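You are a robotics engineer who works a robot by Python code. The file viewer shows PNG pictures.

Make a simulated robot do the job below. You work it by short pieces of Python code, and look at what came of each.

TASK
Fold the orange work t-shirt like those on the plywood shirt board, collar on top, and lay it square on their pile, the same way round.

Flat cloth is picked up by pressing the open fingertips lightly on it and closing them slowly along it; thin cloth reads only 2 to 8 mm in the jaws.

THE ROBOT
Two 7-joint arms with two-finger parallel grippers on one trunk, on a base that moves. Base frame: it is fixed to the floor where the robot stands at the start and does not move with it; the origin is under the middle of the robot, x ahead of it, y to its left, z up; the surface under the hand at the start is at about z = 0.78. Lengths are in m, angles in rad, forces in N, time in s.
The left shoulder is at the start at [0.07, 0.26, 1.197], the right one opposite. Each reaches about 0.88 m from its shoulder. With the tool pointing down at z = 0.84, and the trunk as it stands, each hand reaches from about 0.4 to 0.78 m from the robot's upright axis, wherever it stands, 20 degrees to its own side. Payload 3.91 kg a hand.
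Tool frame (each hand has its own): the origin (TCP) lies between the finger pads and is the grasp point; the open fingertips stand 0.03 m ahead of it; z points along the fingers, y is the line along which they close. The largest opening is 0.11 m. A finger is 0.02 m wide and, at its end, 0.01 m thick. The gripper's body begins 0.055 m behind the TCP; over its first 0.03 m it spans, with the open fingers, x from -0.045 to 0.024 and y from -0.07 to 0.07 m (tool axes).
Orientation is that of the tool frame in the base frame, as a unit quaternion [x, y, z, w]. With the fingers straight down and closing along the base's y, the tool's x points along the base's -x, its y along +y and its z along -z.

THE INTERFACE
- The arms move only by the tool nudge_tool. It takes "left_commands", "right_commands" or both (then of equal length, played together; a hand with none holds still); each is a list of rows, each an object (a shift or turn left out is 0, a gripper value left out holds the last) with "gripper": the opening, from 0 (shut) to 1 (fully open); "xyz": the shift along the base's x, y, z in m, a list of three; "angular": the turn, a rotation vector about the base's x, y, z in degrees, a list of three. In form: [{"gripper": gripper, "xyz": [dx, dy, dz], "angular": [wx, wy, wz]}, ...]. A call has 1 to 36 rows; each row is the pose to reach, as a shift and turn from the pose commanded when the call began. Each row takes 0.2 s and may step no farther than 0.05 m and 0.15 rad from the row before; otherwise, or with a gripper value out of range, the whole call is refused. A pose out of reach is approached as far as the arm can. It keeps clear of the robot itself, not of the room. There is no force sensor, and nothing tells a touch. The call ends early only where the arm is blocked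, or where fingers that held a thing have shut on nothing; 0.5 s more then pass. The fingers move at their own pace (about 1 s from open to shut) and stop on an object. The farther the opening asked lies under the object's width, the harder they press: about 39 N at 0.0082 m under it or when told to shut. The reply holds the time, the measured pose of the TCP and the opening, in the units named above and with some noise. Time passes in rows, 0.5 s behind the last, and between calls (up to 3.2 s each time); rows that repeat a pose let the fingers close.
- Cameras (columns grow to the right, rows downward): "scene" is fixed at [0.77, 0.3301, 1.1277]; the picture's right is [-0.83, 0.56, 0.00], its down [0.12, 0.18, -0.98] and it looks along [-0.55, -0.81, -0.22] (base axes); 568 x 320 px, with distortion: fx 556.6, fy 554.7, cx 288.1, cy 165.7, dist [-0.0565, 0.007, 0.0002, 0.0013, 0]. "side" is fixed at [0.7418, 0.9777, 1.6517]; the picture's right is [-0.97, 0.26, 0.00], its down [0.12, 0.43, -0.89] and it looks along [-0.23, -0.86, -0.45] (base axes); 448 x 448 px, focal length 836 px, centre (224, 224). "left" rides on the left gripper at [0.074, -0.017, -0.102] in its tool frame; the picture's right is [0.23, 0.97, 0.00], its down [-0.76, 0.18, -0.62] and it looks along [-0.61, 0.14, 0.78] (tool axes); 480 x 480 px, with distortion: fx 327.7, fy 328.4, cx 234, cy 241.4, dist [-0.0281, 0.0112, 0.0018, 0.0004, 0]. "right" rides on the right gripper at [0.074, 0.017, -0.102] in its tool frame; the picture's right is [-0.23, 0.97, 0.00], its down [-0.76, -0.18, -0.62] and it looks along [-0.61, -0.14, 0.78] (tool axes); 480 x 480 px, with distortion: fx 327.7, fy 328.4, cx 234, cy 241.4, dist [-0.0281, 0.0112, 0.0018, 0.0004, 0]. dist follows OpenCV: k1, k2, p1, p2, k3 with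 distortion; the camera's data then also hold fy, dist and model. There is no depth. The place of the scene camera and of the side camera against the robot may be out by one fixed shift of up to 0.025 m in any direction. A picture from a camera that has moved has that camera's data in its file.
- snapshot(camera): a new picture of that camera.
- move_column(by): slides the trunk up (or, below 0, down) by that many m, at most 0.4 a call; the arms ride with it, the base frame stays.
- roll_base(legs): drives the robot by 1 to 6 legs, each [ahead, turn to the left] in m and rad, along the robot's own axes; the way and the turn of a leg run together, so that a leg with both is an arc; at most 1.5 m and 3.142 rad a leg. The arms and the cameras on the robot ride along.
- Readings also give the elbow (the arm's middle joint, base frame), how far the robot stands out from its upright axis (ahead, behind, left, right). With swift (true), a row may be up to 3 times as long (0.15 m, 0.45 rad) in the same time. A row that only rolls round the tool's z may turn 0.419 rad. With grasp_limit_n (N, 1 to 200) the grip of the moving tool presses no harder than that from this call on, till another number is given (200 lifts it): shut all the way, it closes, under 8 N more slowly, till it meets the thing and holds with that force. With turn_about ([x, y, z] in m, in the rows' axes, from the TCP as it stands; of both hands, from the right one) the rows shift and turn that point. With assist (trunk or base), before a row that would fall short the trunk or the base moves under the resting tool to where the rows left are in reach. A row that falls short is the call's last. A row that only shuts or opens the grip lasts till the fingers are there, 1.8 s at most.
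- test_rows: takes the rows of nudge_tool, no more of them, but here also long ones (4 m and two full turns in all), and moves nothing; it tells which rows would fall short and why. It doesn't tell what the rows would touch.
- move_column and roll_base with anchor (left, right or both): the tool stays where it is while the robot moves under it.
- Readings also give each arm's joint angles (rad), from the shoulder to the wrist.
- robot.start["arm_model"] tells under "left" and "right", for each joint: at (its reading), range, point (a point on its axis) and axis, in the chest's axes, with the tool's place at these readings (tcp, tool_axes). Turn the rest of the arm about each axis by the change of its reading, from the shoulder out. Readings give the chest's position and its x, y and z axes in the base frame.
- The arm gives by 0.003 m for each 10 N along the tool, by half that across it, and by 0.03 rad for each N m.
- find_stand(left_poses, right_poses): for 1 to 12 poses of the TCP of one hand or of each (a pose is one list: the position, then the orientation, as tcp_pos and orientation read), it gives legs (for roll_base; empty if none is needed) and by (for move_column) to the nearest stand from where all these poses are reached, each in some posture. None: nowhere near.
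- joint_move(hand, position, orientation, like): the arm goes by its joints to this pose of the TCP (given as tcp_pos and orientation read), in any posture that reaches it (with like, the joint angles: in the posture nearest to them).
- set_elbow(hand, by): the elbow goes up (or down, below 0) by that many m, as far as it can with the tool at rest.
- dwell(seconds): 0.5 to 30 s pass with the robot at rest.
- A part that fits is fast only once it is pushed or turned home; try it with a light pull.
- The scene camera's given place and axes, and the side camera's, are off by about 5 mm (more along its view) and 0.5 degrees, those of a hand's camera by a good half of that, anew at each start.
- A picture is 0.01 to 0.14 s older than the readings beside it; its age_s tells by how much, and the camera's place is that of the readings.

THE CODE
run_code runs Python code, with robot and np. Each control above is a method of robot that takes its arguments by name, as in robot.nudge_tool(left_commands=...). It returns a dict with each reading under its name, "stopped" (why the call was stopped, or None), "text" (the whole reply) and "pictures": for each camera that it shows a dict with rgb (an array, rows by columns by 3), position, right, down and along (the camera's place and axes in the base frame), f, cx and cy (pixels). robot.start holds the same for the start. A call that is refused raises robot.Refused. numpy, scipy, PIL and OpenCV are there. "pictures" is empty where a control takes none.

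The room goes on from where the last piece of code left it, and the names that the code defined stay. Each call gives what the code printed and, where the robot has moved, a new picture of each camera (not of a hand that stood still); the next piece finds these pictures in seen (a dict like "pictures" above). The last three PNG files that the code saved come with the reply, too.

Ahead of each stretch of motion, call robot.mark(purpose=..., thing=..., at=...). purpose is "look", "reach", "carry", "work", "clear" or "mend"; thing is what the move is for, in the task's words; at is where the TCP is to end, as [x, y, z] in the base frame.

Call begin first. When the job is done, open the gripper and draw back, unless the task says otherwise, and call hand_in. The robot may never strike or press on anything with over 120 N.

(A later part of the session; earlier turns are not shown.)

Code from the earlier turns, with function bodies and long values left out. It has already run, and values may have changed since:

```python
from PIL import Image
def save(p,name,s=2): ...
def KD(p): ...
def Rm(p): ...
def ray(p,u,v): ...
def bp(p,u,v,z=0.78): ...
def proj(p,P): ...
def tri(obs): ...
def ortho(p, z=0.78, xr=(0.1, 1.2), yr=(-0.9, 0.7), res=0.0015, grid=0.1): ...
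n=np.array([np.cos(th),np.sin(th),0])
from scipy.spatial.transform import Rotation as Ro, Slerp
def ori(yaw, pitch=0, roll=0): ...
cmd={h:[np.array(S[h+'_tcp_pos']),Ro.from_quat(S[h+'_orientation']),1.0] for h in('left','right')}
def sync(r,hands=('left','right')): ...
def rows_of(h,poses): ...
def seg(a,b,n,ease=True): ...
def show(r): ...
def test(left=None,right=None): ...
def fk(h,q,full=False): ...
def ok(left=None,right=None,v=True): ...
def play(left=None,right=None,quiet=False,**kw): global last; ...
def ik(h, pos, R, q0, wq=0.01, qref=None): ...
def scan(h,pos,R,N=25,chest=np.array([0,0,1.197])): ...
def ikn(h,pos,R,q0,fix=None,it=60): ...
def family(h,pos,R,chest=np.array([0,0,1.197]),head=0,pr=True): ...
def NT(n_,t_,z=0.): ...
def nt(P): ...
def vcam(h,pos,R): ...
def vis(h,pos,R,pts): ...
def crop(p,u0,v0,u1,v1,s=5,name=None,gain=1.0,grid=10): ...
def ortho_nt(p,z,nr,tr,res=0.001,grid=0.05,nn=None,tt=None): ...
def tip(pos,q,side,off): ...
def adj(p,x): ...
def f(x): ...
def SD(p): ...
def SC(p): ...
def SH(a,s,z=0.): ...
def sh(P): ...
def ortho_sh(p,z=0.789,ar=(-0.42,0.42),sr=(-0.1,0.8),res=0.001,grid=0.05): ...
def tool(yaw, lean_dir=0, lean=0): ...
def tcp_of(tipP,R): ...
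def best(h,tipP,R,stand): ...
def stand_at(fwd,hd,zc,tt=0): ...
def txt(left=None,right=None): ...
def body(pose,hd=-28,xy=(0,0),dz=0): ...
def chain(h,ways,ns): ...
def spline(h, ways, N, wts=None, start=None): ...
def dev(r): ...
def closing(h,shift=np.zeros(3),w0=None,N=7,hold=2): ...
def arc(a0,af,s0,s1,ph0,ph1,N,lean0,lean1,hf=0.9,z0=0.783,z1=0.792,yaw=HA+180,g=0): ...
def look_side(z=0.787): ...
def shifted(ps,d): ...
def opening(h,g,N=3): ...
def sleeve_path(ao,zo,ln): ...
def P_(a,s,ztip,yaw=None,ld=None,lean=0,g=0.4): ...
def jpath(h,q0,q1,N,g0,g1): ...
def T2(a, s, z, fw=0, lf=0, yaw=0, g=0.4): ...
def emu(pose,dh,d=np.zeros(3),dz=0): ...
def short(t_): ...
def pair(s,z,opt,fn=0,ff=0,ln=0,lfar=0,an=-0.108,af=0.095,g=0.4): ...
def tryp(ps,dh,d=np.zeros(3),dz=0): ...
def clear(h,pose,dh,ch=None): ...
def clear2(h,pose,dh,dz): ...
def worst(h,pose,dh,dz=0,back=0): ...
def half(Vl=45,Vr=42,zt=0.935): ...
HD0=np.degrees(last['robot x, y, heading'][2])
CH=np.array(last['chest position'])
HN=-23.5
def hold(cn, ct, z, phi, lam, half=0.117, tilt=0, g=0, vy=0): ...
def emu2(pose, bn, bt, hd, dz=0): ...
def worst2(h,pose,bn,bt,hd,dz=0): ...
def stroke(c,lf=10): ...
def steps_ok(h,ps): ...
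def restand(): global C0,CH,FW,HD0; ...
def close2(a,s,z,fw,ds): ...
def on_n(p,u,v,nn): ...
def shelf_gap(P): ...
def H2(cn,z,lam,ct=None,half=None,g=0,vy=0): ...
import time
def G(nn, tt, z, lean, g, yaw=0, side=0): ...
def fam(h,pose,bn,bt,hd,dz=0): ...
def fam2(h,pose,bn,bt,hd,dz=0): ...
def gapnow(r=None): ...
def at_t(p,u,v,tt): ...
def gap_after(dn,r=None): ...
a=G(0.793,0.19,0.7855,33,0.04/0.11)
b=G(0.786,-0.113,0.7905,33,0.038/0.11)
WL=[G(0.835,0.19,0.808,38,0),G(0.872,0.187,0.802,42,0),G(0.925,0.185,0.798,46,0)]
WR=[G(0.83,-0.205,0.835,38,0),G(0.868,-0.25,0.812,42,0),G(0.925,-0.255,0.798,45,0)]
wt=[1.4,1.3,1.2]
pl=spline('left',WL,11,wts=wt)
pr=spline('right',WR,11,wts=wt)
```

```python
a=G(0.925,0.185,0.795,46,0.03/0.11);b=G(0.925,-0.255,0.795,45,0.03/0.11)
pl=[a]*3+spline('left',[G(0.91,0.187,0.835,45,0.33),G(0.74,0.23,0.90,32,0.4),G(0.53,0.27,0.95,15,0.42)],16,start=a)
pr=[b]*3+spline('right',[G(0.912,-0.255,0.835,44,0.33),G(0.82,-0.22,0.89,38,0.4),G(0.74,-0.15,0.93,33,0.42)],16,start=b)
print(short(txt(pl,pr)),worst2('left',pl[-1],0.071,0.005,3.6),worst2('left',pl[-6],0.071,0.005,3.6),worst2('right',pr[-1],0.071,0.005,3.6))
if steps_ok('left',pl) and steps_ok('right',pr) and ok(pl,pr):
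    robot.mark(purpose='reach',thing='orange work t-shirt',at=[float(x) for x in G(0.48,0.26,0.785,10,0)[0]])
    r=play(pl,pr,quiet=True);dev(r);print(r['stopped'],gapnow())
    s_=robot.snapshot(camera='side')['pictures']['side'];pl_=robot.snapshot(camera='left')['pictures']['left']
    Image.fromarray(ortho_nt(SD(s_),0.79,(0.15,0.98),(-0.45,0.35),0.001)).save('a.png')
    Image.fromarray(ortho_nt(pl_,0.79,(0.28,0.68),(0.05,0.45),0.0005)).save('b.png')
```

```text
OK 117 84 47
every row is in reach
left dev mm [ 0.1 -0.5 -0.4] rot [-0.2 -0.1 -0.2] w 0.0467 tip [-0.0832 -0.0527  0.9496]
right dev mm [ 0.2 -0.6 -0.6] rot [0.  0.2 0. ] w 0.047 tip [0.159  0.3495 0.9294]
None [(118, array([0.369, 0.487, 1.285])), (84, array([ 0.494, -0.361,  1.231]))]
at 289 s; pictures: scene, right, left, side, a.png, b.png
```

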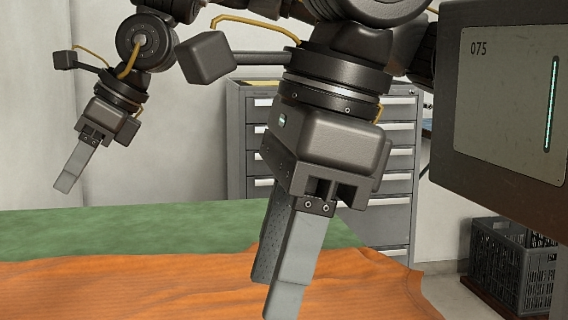

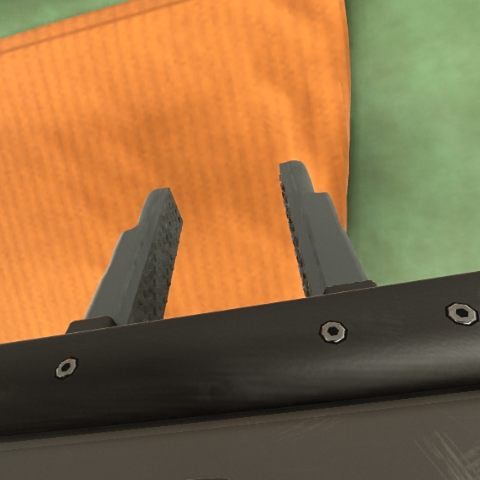

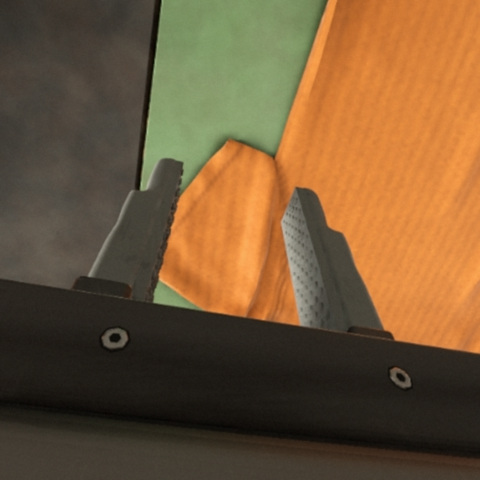

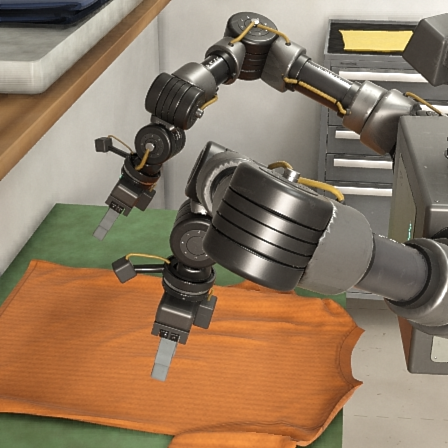

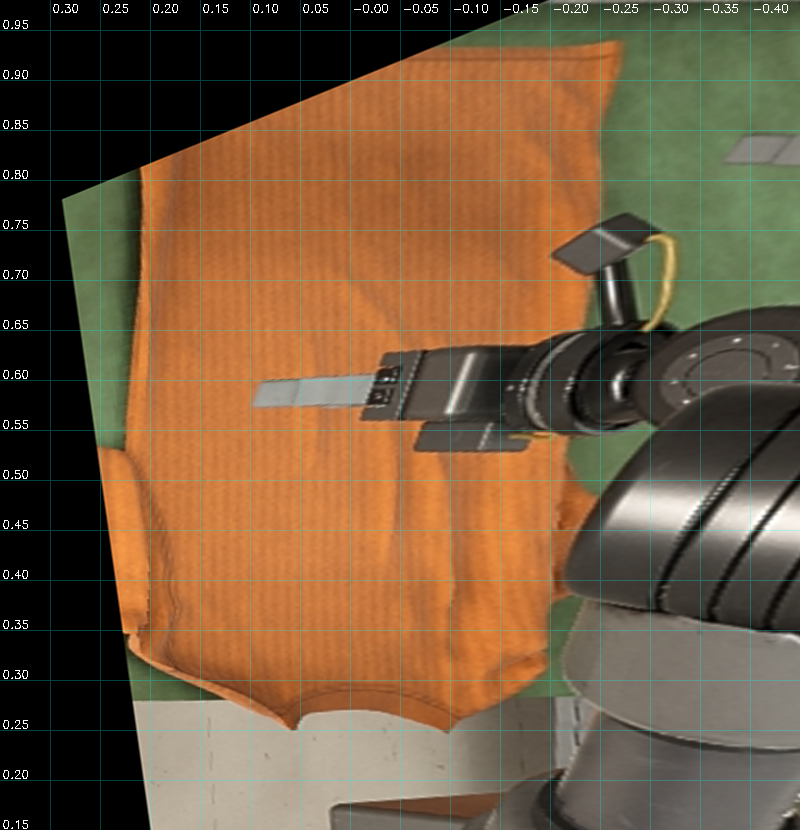

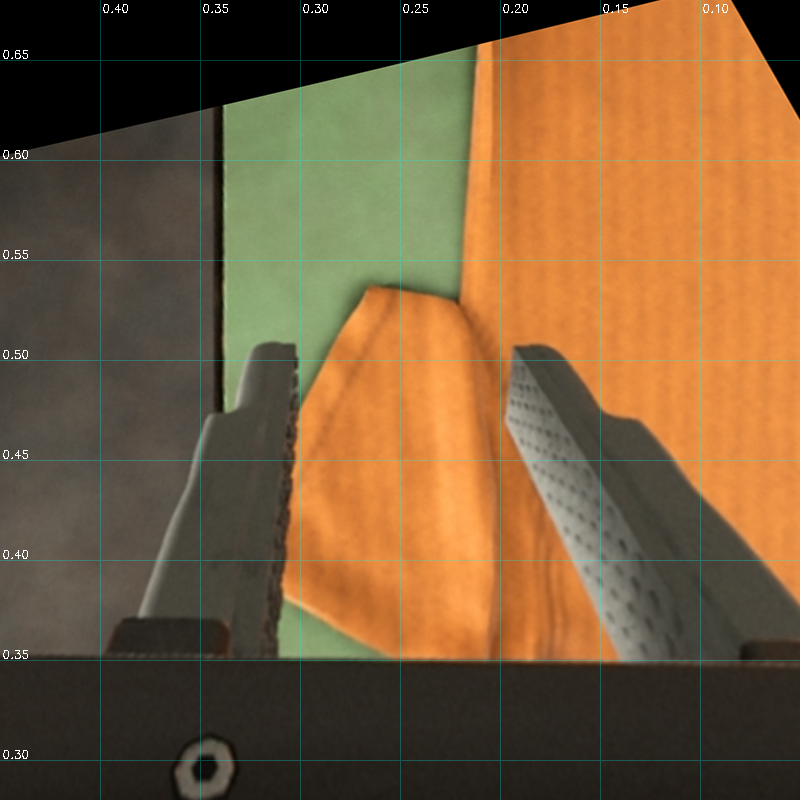

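```python
def marg(h,pose,bn,bt,hd,dz=0):
    f=family(h,pose[0],pose[1],NT(bn,bt,CH[2]+dz),HN+hd,pr=False)
    return max([x[2] for x in f]) if f else -9
t0=time.time()
# right flap: left hand at the hem (H), right hand at the sleeve (S)
for bn,bt,hd in[(0.071,0.005,3.6),(0.071,0.005,-8),(0.071,0.005,-15),(0.04,0.0,-15),(0.04,0.0,-22),(0.10,0.0,-8),(0.071,-0.06,-5)]:
    H=[round(marg('left',G(nn_,-0.235,0.786,45,0,yaw=-30),bn,bt,hd),2) for nn_ in(0.80,0.84,0.88)]
    S=[round(marg('right',G(0.42,tt,z_,0,0,side=sd_),bn,bt,hd),2) for tt,z_,sd_ in[(-0.38,0.785,0),(-0.16,0.98,0),(0.075,0.80,0),(0.075,0.80,15),(0.075,0.80,30)]]
    print(bn,bt,hd,'H',H,'S',S)
print(time.time()-t0, np.round(nt(G(0.42,0,0.8,0,0,side=30)[1].as_matrix()[:,2]),2))
```

```text
0.071 0.005 3.6 H [-9, -9, -9] S [np.float64(0.07), np.float64(0.06), np.float64(0.2), np.float64(0.37), np.float64(0.26)]
0.071 0.005 -8 H [np.float64(0.17), -9, -9] S [np.float64(0.23), np.float64(0.24), np.float64(0.05), np.float64(0.24), np.float64(0.44)]
0.071 0.005 -15 H [np.float64(0.38), np.float64(0.31), -9] S [np.float64(0.29), np.float64(0.35), np.float64(-0.06), np.float64(0.14), np.float64(0.33)]
0.04 0.0 -15 H [np.float64(0.35), np.float64(0.23), -9] S [np.float64(0.31), np.float64(0.46), np.float64(-0.08), np.float64(0.13), np.float64(0.32)]
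0.04 0.0 -22 H [np.float64(0.57), np.float64(0.51), np.float64(0.38)] S [np.float64(0.35), np.float64(0.43), np.float64(-0.2), np.float64(0.01), np.float64(0.2)]
0.1 0.0 -8 H [np.float64(0.23), np.float64(0.16), -9] S [np.float64(0.13), np.float64(0.15), np.float64(0.02), np.float64(0.21), np.float64(0.37)]
0.071 -0.06 -5 H [np.float64(0.3), np.float64(0.2), -9] S [np.float64(0.12), np.float64(0.28), np.float64(-0.07), np.float64(0.13), np.float64(0.31)]
1.5914380550384521 [-0.    0.5  -0.87]
at 289 s; pictures: none, as the robot has not moved
```

```python
robot.mark(purpose='reach',thing='orange work t-shirt',at=[float(x) for x in G(0.45,-0.28,0.785,0,0)[0]])
r=robot.roll_base(legs=[[-0.012,-0.365]]);last=r;sync(r);restand();print(r['stopped'],gapnow())
BN,BT,BH=nt(CH)[0],nt(CH)[1],HD0-HN
a=G(0.80,-0.20,0.875,42,0.4,yaw=-28);b=G(0.50,-0.27,0.94,12,0.45)
pl=spline('left',[G(0.70,-0.04,0.925,30,0.4,yaw=-24),a],12);pr=spline('right',[b],12)
print(short(txt(pl,pr)),[worst2('left',pl[i],BN,BT,BH) for i in(2,5,8,11)])
if steps_ok('left',pl) and steps_ok('right',pr) and ok(pl,pr) and min(worst2('left',pl[i],BN,BT,BH) for i in(2,5,8,11))>0:
    r=play(pl,pr,quiet=True);dev(r);print(r['stopped'],gapnow())
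    pr_=robot.snapshot(camera='right')['pictures']['right'];pl_=robot.snapshot(camera='left')['pictures']['left']
    Image.fromarray(ortho_nt(pr_,0.79,(0.28,0.68),(-0.45,-0.05),0.0005)).save('a.png')
    Image.fromarray(ortho_nt(pl_,0.785,(0.68,0.98),(-0.38,-0.05),0.0005)).save('b.png')
```

```text
stand [0.059 0.006 1.092] -17.1
None [(33, array([0.507, 0.351, 1.285])), (127, array([ 0.323, -0.487,  1.23 ]))]
OK [16, 16, 41, 90]
every row is in reach
left dev mm [ 0.1  0.2 -0.5] rot [ 0.   0.1 -0.1] w 0.0437 tip [0.2224 0.394  0.8745]
right dev mm [0.5 0.6 0.2] rot [-0.4 -0.1  0.1] w 0.0502 tip [-0.0709  0.4869  0.9402]
None [(131, array([0.552, 0.106, 1.164])), (136, array([ 0.314, -0.465,  1.276]))]
at 294 s; pictures: scene, right, left, side, a.png, b.png
```

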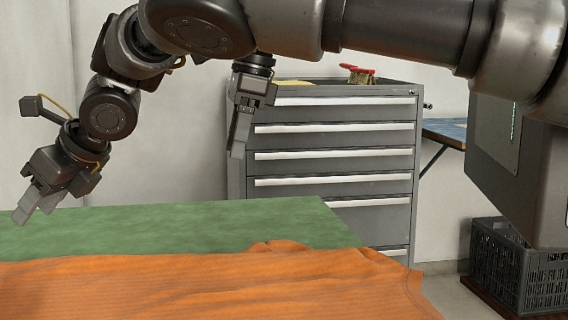

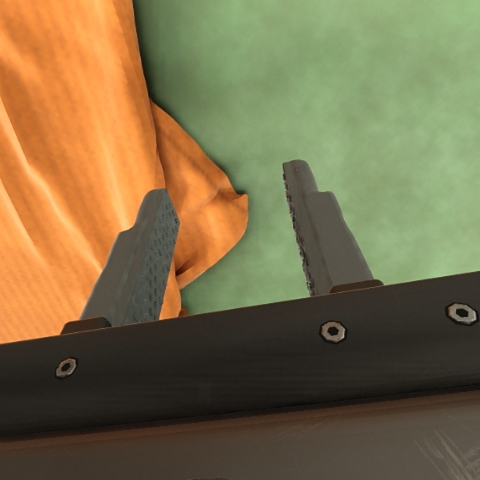

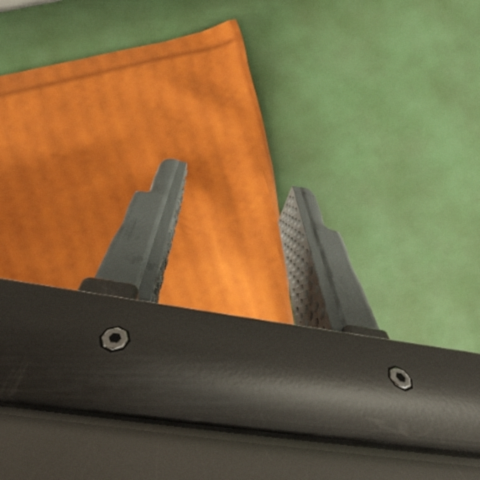

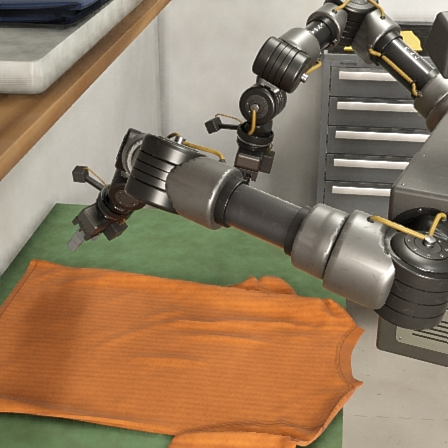

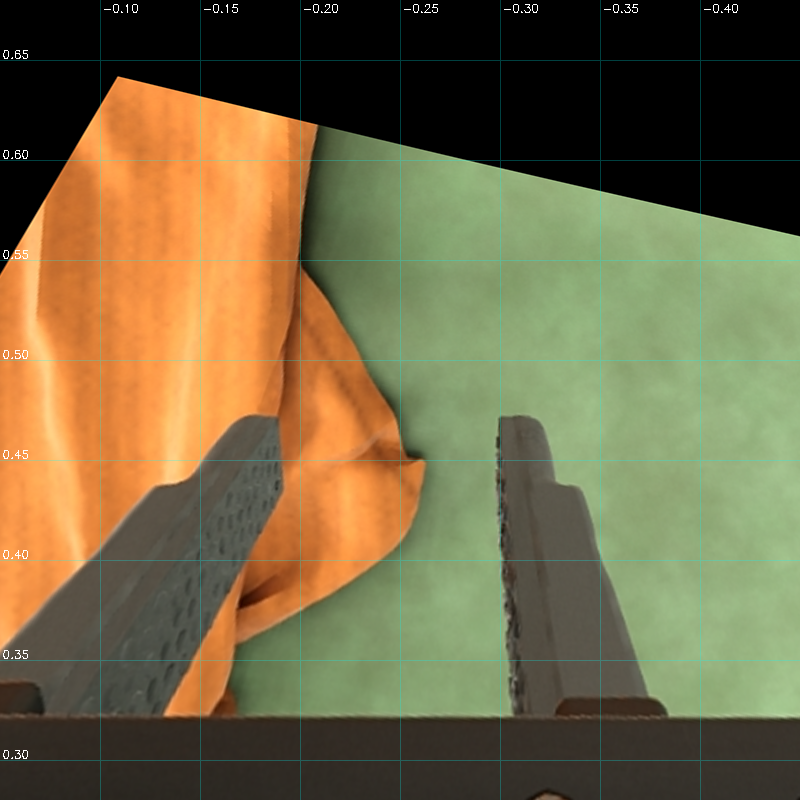

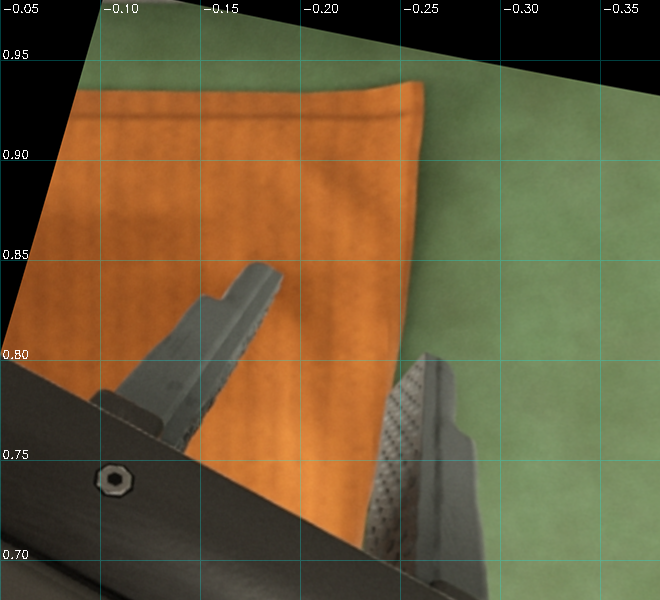

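```python
a=G(0.862,-0.241,0.7865,46,0.04/0.11,yaw=-28);b=G(0.436,-0.241,0.781,0,0.04/0.11)
pl=spline('left',[G(0.85,-0.234,0.82,46,0.04/0.11,yaw=-28),a],8);pr=spline('right',[G(0.44,-0.244,0.835,2,0.04/0.11),b],8)
print(short(txt(pl,pr)))
if steps_ok('left',pl) and steps_ok('right',pr) and ok(pl,pr):
    r=play(pl,pr,quiet=True);dev(r)
    if not r['short']:
        r=play(closing('left',N=5),closing('right',N=5),quiet=True);dev(r);print(r['stopped'])
        pl=seg(cmd['left'],G(0.858,-0.247,0.80,46,0,yaw=-28),7);pr=spline('right',[G(0.43,-0.27,0.80,0,0),G(0.41,-0.365,0.805,0,0)],7)
        if r['left_width']>0.001 and r['right_width']>0.001 and ok(pl,pr):
            robot.mark(purpose='work',thing='orange work t-shirt',at=[float(x) for x in G(0.41,0.06,0.81,0,0)[0]])
            r=play(pl,pr,quiet=True);dev(r);print(r['stopped'],gapnow())
        s_=robot.snapshot(camera='side')['pictures']['side']
        Image.fromarray(ortho_nt(SD(s_),0.785,(0.15,0.98),(-0.45,0.35),0.001)).save('a.png')
```

```text
OK
every row is in reach
left dev mm [0.4 0.9 2.7] rot [ 0.  -0.6 -0.1] w 0.0381 tip [0.2876 0.4291 0.7893]
right dev mm [0.6 1.1 1.7] rot [ 0.1 -0.2 -0. ] w 0.0392 tip [-0.1371  0.4623  0.7827]
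left dev mm [0.5 0.8 2.9] rot [-0.3 -0.5  0.3] w 0.0057 tip [0.2878 0.4291 0.7896]
right dev mm [0.7 1.8 2.1] rot [ 0.2 -0.4 -0. ] w 0.007 tip [-0.1373  0.4616  0.7831]
None
every row is in reach
left dev mm [-0.3  0.2 -0.3] rot [0.  0.  0.2] w 0.0054 tip [0.2836 0.4364 0.7996]
right dev mm [0.4 0.1 0.1] rot [-0.2 -0.2 -0.2] w 0.0065 tip [-0.1529  0.589   0.8051]
None [(240, array([0.514, 0.021, 1.059])), (242, array([ 0.285, -0.544,  1.189]))]
at 305 s; pictures: scene, right, left, side, a.png
```

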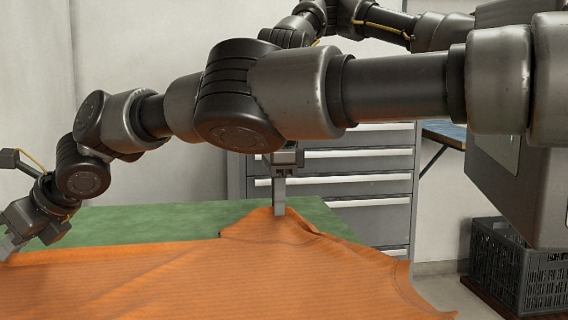

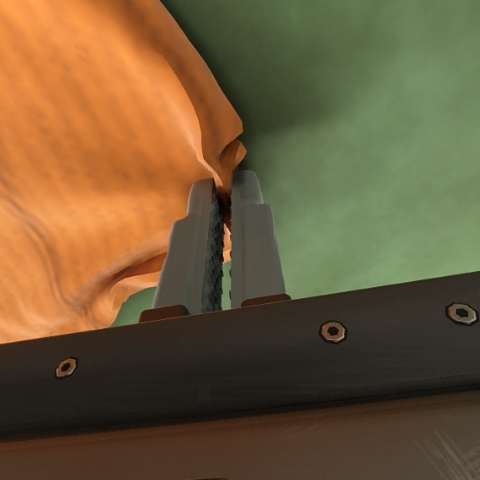

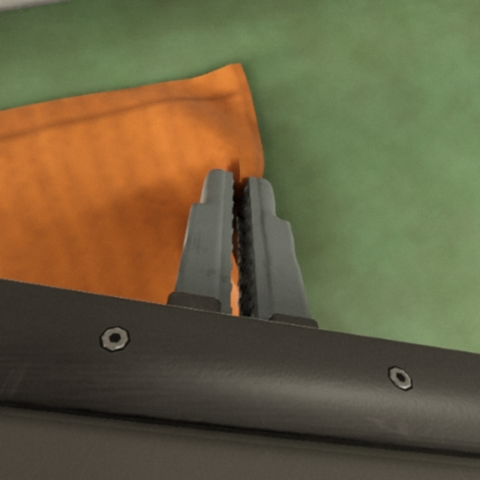

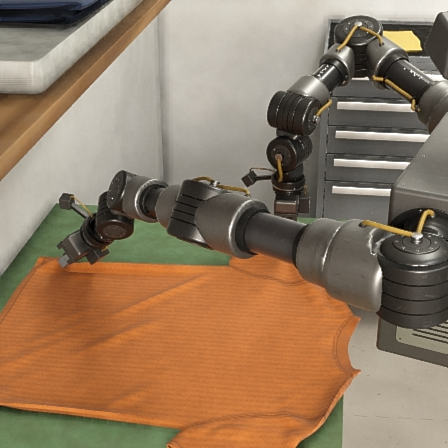

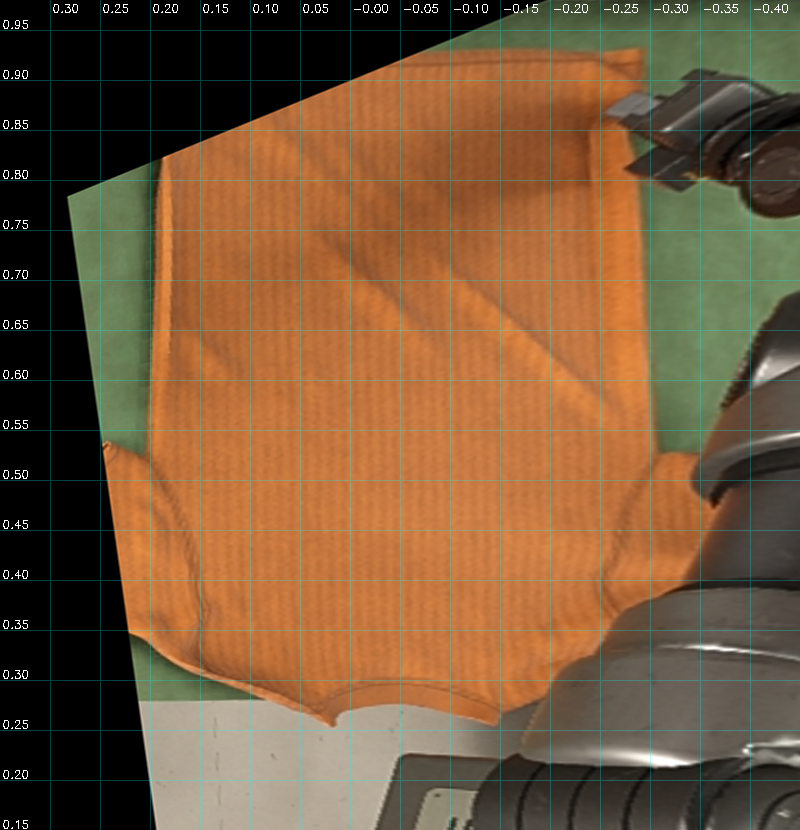

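```python
WL=[G(0.858,-0.222,0.838,46,0,yaw=-24),G(0.858,-0.18,0.853,46,0,yaw=-18),G(0.858,-0.148,0.836,46,0,yaw=-13),G(0.858,-0.132,0.812,46,0,yaw=-10)]
WR=[G(0.41,-0.312,0.89,0,0),G(0.41,-0.195,0.94,0,0),G(0.41,-0.10,0.895,0,0),G(0.41,-0.06,0.83,0,0)]
wt=[1,1.2,1,0.8]
pl=spline('left',WL,16,wts=wt);pr=spline('right',WR,16,wts=wt)
print(short(txt(pl,pr)))
if steps_ok('left',pl) and steps_ok('right',pr) and ok(pl,pr):
    r=play(pl,pr,quiet=True);dev(r);print(r['stopped'],gapnow())
    s_=robot.snapshot(camera='side')['pictures']['side']
    Image.fromarray(ortho_nt(SD(s_),0.79,(0.15,0.98),(-0.45,0.35),0.001)).save('a.png')
```

```text
OK
every row is in reach
left dev mm [ 1.2  0.6 -0.7] rot [ 0.1 -0.  -0.1] w 0.0035 tip [0.2757 0.3208 0.8113]
right dev mm [0.5 0.4 0.1] rot [-0.3  0.1 -0. ] w 0.0065 tip [-0.177   0.2848  0.8301]
None [(190, array([0.56 , 0.108, 1.104])), (149, array([ 0.406, -0.275,  1.223]))]
at 309 s; pictures: scene, right, left, side, a.png
```

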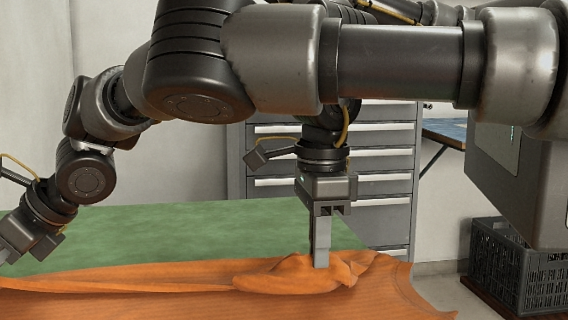

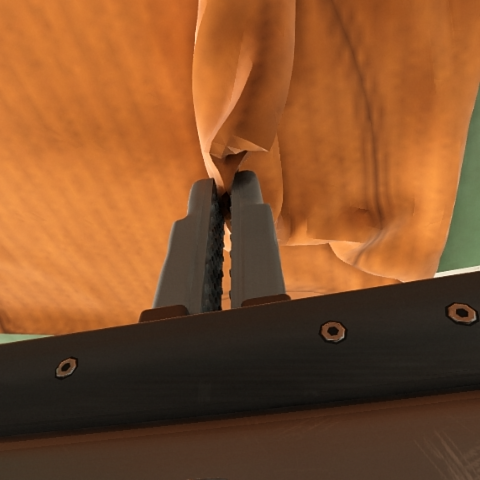

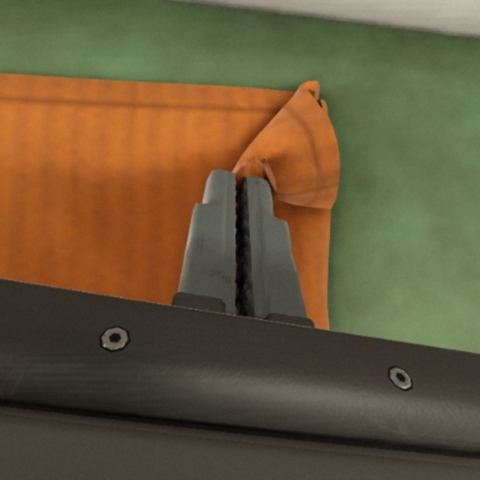

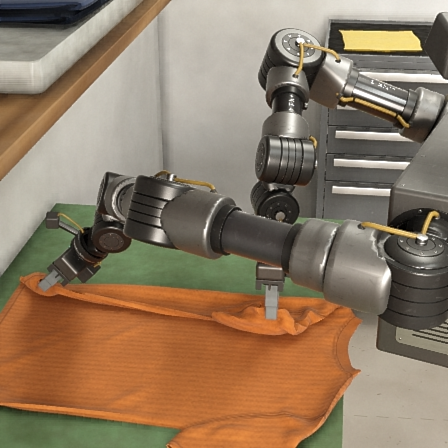

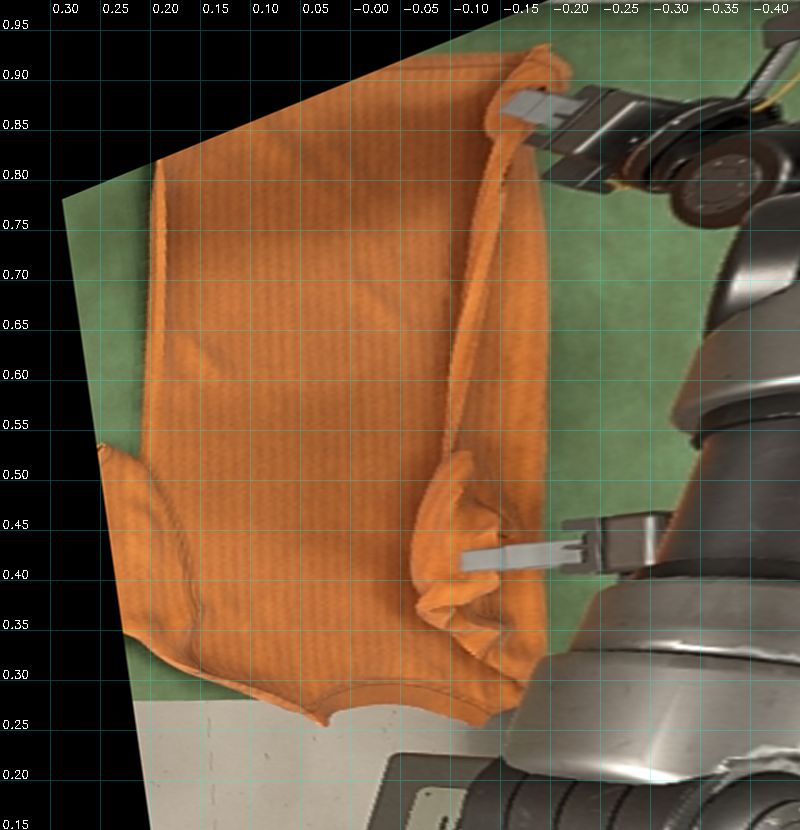

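```python
pr_=robot.snapshot(camera='right')['pictures']['right'];pl_=robot.snapshot(camera='left')['pictures']['left']
Image.fromarray(np.hstack([ortho_nt(pr_,0.795,(0.25,0.52),(-0.25,0.05),0.0005),ortho_nt(pl_,0.795,(0.71,0.98),(-0.27,0.0),0.0005)[:540]])).save('a.png')
crop(s_,0,240,380,400,3,'b.png',gain=1.2)
c_=robot.snapshot(camera='scene')['pictures']['scene'];crop(c_,0,220,480,320,2,'c.png',gain=1.2)
```

```text
at 313 s; pictures: a.png, b.png, c.png
```

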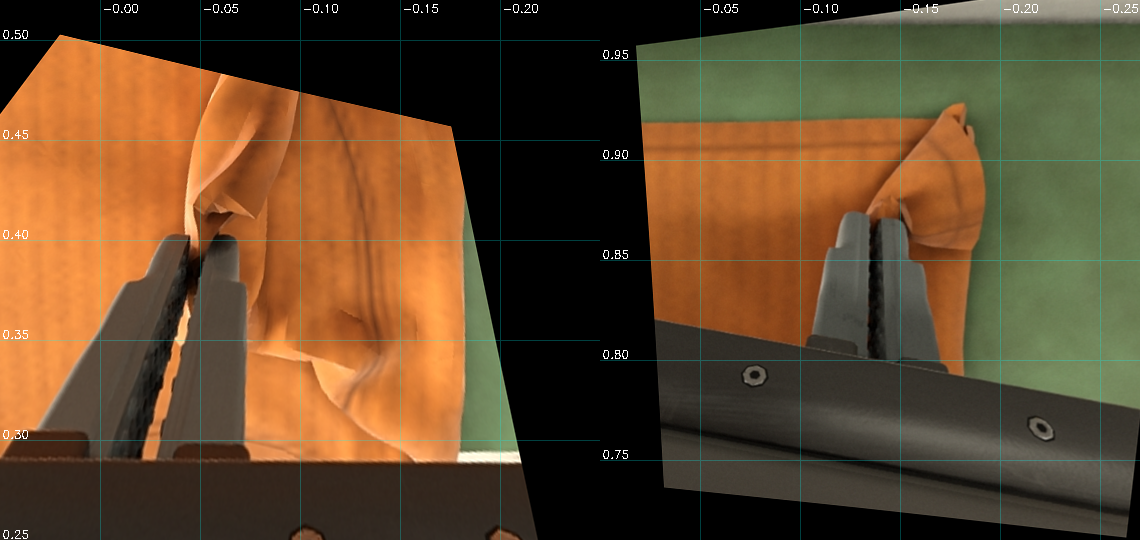

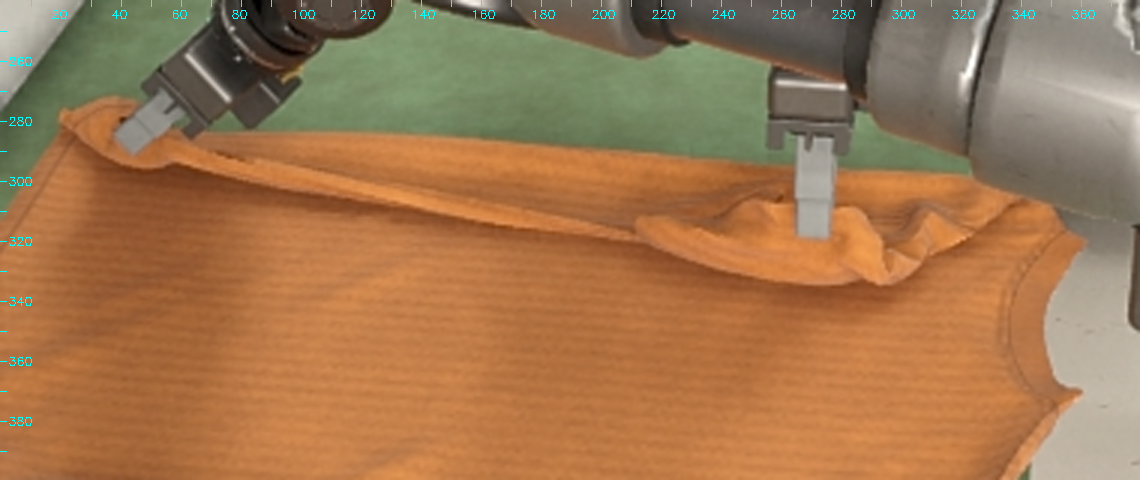

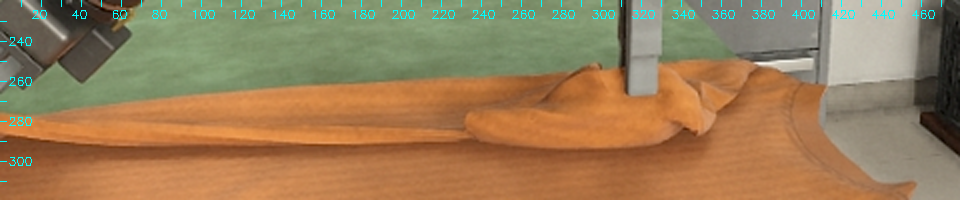

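```python
a=G(0.862,-0.092,0.824,46,0,yaw=-6,side=-40);a2=(a[0],a[1],0.03/0.11)
pl=seg(cmd['left'],a,7)+[a2]*3+spline('left',[G(0.845,-0.055,0.845,45,0.33,yaw=-6,side=-34),G(0.82,-0.04,0.90,42,0.38,yaw=-8,side=-12)],9,start=a2)
b=G(0.41,-0.052,0.82,0,0);b2=G(0.41,-0.04,0.818,0,0.03/0.11)
pr=seg(cmd['right'],b,7)+[(b[0]*(1-u)+b2[0]*u,b[1],b2[2]) for u in(0.3,0.6,1)]+spline('right',[G(0.415,0.0,0.808,0,0.33,side=6),G(0.42,0.065,0.806,0,0.33,side=16),G(0.43,0.075,0.85,3,0.35,side=18)],9,start=b2)
print(steps_ok('left',pl),steps_ok('right',pr),short(txt(pl,pr)))
if steps_ok('left',pl) and steps_ok('right',pr) and ok(pl,pr):
    r=play(pl,pr,quiet=True);dev(r);print(r['stopped'],gapnow())
    s_=robot.snapshot(camera='side')['pictures']['side']
    Image.fromarray(ortho_nt(SD(s_),0.79,(0.15,0.98),(-0.45,0.35),0.001)).save('a.png')
```

```text
True True OK
every row is in reach
left dev mm [ 1.   0.5 -0.2] rot [-0.1  0.1  0.2] w 0.0405 tip [0.2304 0.2322 0.8998]
right dev mm [0.3 0.5 0.4] rot [-0.1 -0.2 -0.1] w 0.0394 tip [-0.1679  0.1485  0.8504]
None [(116, array([0.572, 0.254, 1.177])), (161, array([ 0.415, -0.242,  1.196]))]
at 321 s; pictures: scene, right, left, side, a.png
```

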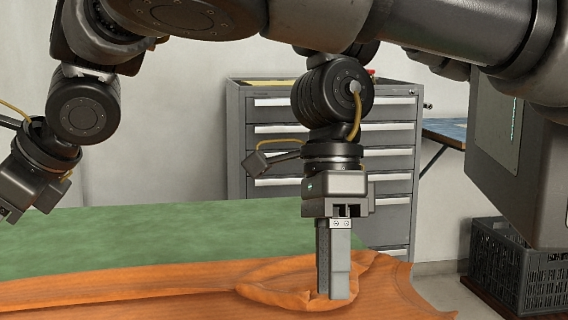

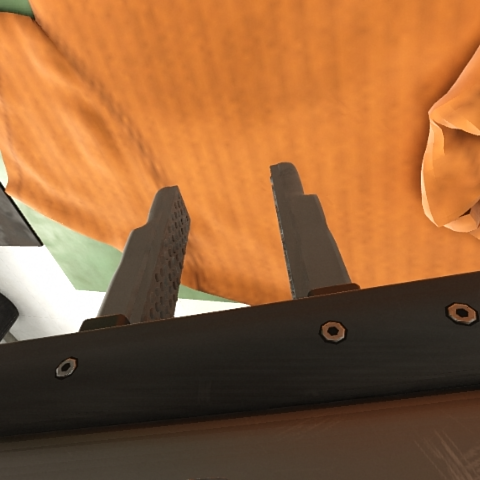

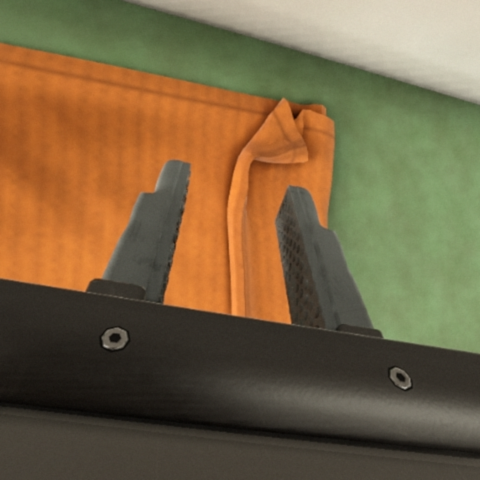

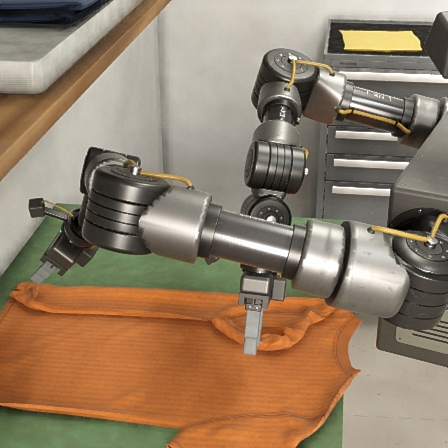

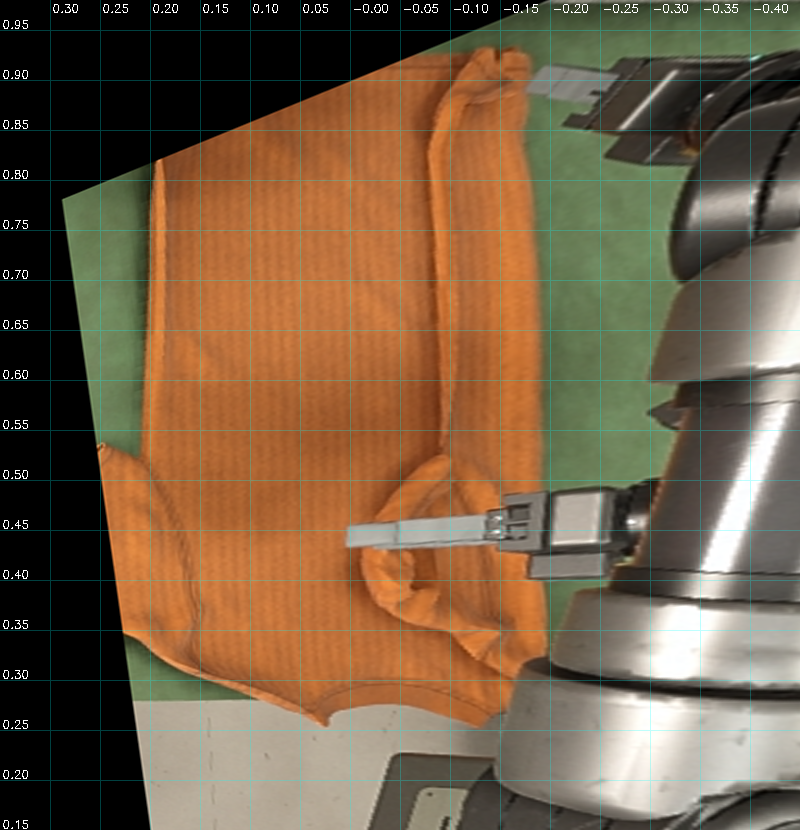

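```python
pr_=robot.snapshot(camera='right')['pictures']['right'];pl_=robot.snapshot(camera='left')['pictures']['left'];c_=robot.snapshot(camera='scene')['pictures']['scene']
Image.fromarray(np.hstack([ortho_nt(pr_,0.795,(0.30,0.55),(-0.15,0.10),0.0004),ortho_nt(pl_,0.79,(0.73,0.98),(-0.22,0.03),0.0004)[:625]])).save('a.png')
crop(s_,190,280,370,380,6,'b.png',gain=1.2);crop(c_,210,230,430,320,5,'c.png',gain=1.2)
```

```text
Traceback (most recent call last):
  File "code125", line 2, in <module>
    Image.fromarray(np.hstack([ortho_nt(pr_,0.795,(0.30,0.55),(-0.15,0.10),0.0004),ortho_nt(pl_,0.79,(0.73,0.98),(-0.22,0.03),0.0004)[:625]])).save('a.png')
                    ~~~~~~~~~^^^^^^^^^^^^^^^^^^^^^^^^^^^^^^^^^^^^^^^^^^^^^^^^^^^^^^^^^^^^^^^^^^^^^^^^^^^^^^^^^^^^^^^^^^^^^^^^^^^^^^^^^^^^^^^^
ValueError: all the input array dimensions except for the concatenation axis must match exactly, but along dimension 0, the array at index 0 has size 626 and the array at index 1 has size 625
at 321 s; pictures: none, as the robot has not moved
```

```python
def hs(*ims):
    m=min(i.shape[0] for i in ims);return Image.fromarray(np.hstack([i[:m] for i in ims]))
hs(ortho_nt(pr_,0.795,(0.30,0.55),(-0.15,0.10),0.0004),ortho_nt(pl_,0.79,(0.73,0.98),(-0.22,0.03),0.0004)).save('a.png')
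crop(s_,190,280,370,380,6,'b.png',gain=1.2);crop(c_,210,230,430,320,5,'c.png',gain=1.2)
```

```text
at 321 s; pictures: a.png, b.png, c.png
```

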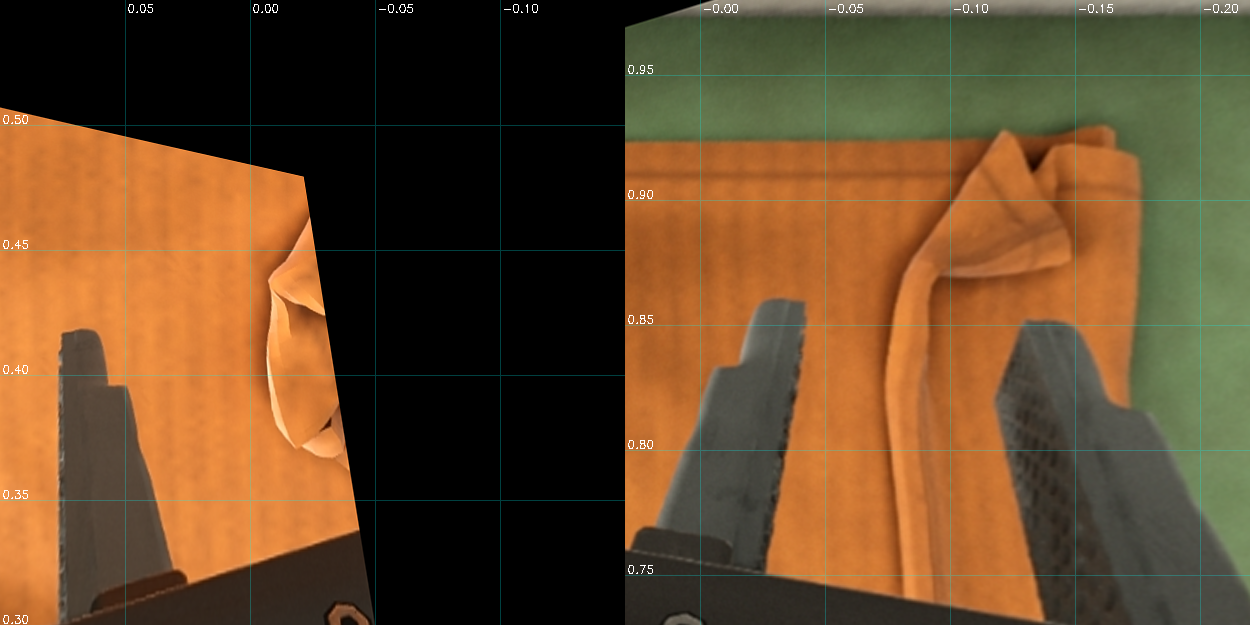

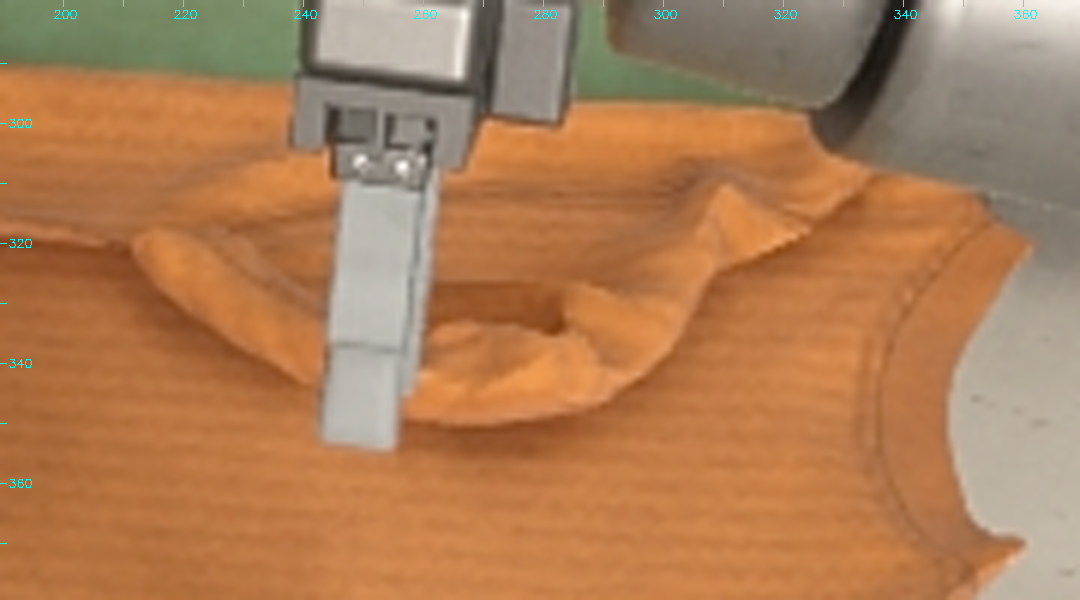

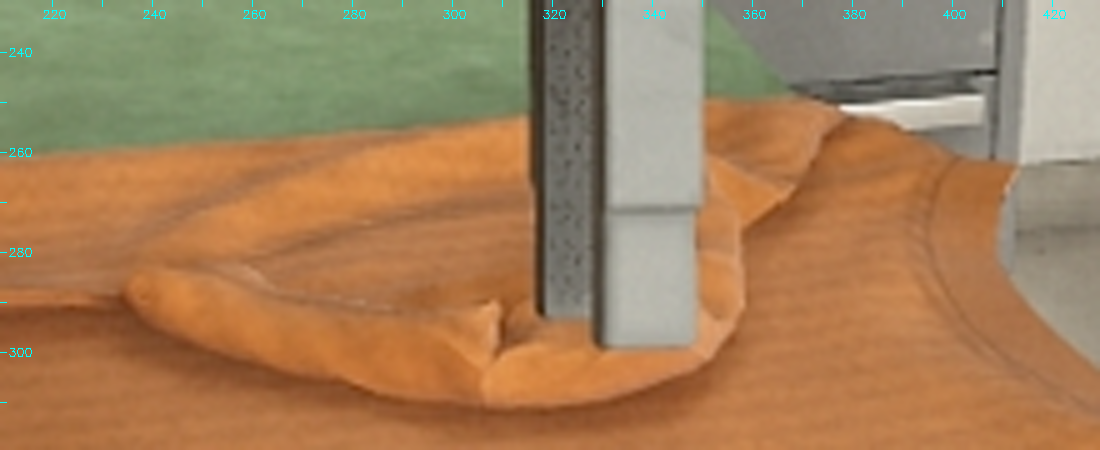

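```python
gL=0.016/0.11
WL=[G(0.858,-0.15,0.84,46,gL,yaw=-16),G(0.872,-0.166,0.798,47,gL,yaw=-16),G(0.897,-0.12,0.797,47,gL,yaw=-14),G(0.922,-0.072,0.797,47,gL,yaw=-12),G(0.90,-0.03,0.85,45,0.25,yaw=-10)]
gR=0.045/0.11
WR=[G(0.415,-0.045,0.845,0,gR,yaw=55,side=5),G(0.413,-0.085,0.792,0,gR,yaw=75,side=4),G(0.413,-0.03,0.791,0,gR,yaw=78,side=10),G(0.413,0.045,0.791,0,gR,yaw=78,side=16),G(0.43,0.06,0.85,0,gR,yaw=70,side=18)]
wt=[3.2,1.6,1.3,1.4,1.3]
pl=spline('left',WL,24,wts=wt);pr=spline('right',WR,24,wts=wt)
print(steps_ok('left',pl),steps_ok('right',pr),short(txt(pl,pr)),np.round(nt(WR[2][1].as_matrix()[:,1]),2),np.round(nt(WR[2][1].as_matrix()[:,2]),2),np.round(nt(WR[2][1].as_matrix()[:,0]),2))
```

```text
True True OK [ 0.96 -0.2  -0.17] [-0.17  0.04 -0.98] [0.21 0.98 0.  ]
at 321 s; pictures: scene, side
```

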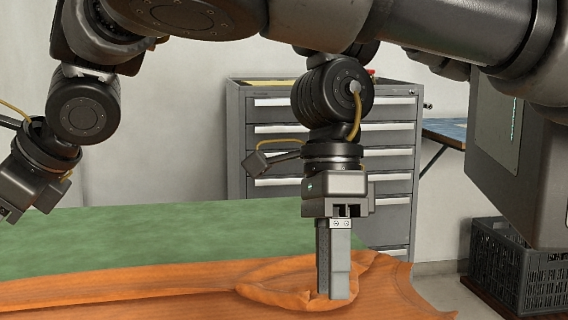

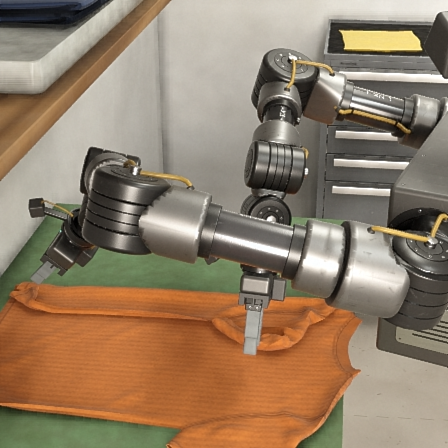

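```python
def G2(nn,tt,z,lean,g,yaw=0,side=0):
    # as G, but the hand is first turned about its own axis, then leans toward the wall (lean) and to the left (side)
    R=Ro.from_rotvec(n*np.radians(side))*tool(HN+180+yaw,HN,lean)
    return (tcp_of(NT(nn,tt,z),R),R,g)
WR=[G2(0.415,-0.045,0.845,0,gR,yaw=55,side=5),G2(0.413,-0.085,0.792,0,gR,yaw=75,side=4),G2(0.413,-0.03,0.792,0,gR,yaw=80,side=10),G2(0.413,0.045,0.793,0,gR,yaw=80,side=16),G2(0.43,0.06,0.85,0,gR,yaw=70,side=18)]
pl=spline('left',WL,24,wts=wt);pr=spline('right',WR,24,wts=wt)
print(steps_ok('left',pl),steps_ok('right',pr),short(txt(pl,pr)),np.round(nt(WR[2][1].as_matrix()[:,1]),2),np.round(nt(WR[2][1].as_matrix()[:,2]),2))
if steps_ok('left',pl) and steps_ok('right',pr) and ok(pl,pr):
    robot.mark(purpose='work',thing='orange work t-shirt',at=[float(x) for x in WR[3][0]])
    r=play(pl,pr,quiet=True);dev(r);print(r['stopped'],gapnow())
    s_=robot.snapshot(camera='side')['pictures']['side'];pl_=robot.snapshot(camera='left')['pictures']['left']
    Image.fromarray(ortho_nt(SD(s_),0.79,(0.15,0.98),(-0.45,0.35),0.001)).save('a.png')
    Image.fromarray(ortho_nt(pl_,0.79,(0.78,0.98),(-0.22,0.08),0.0004)).save('b.png')
```

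```text
True True OK [ 0.98 -0.17 -0.03] [-0.    0.17 -0.98]
every row is in reach
left dev mm [ 0.4  0.7 -0.5] rot [-0.2 -0.  -0.3] w 0.0275 tip [0.3089 0.2163 0.8495]
right dev mm [-0.2  1.2 -0. ] rot [0.1 0.1 0.3] w 0.0443 tip [-0.1677  0.163   0.85  ]
None [(154, array([0.577, 0.198, 1.14 ])), (153, array([ 0.41 , -0.253,  1.213]))]
at 327 s; pictures: scene, right, left, side, a.png, b.png
```

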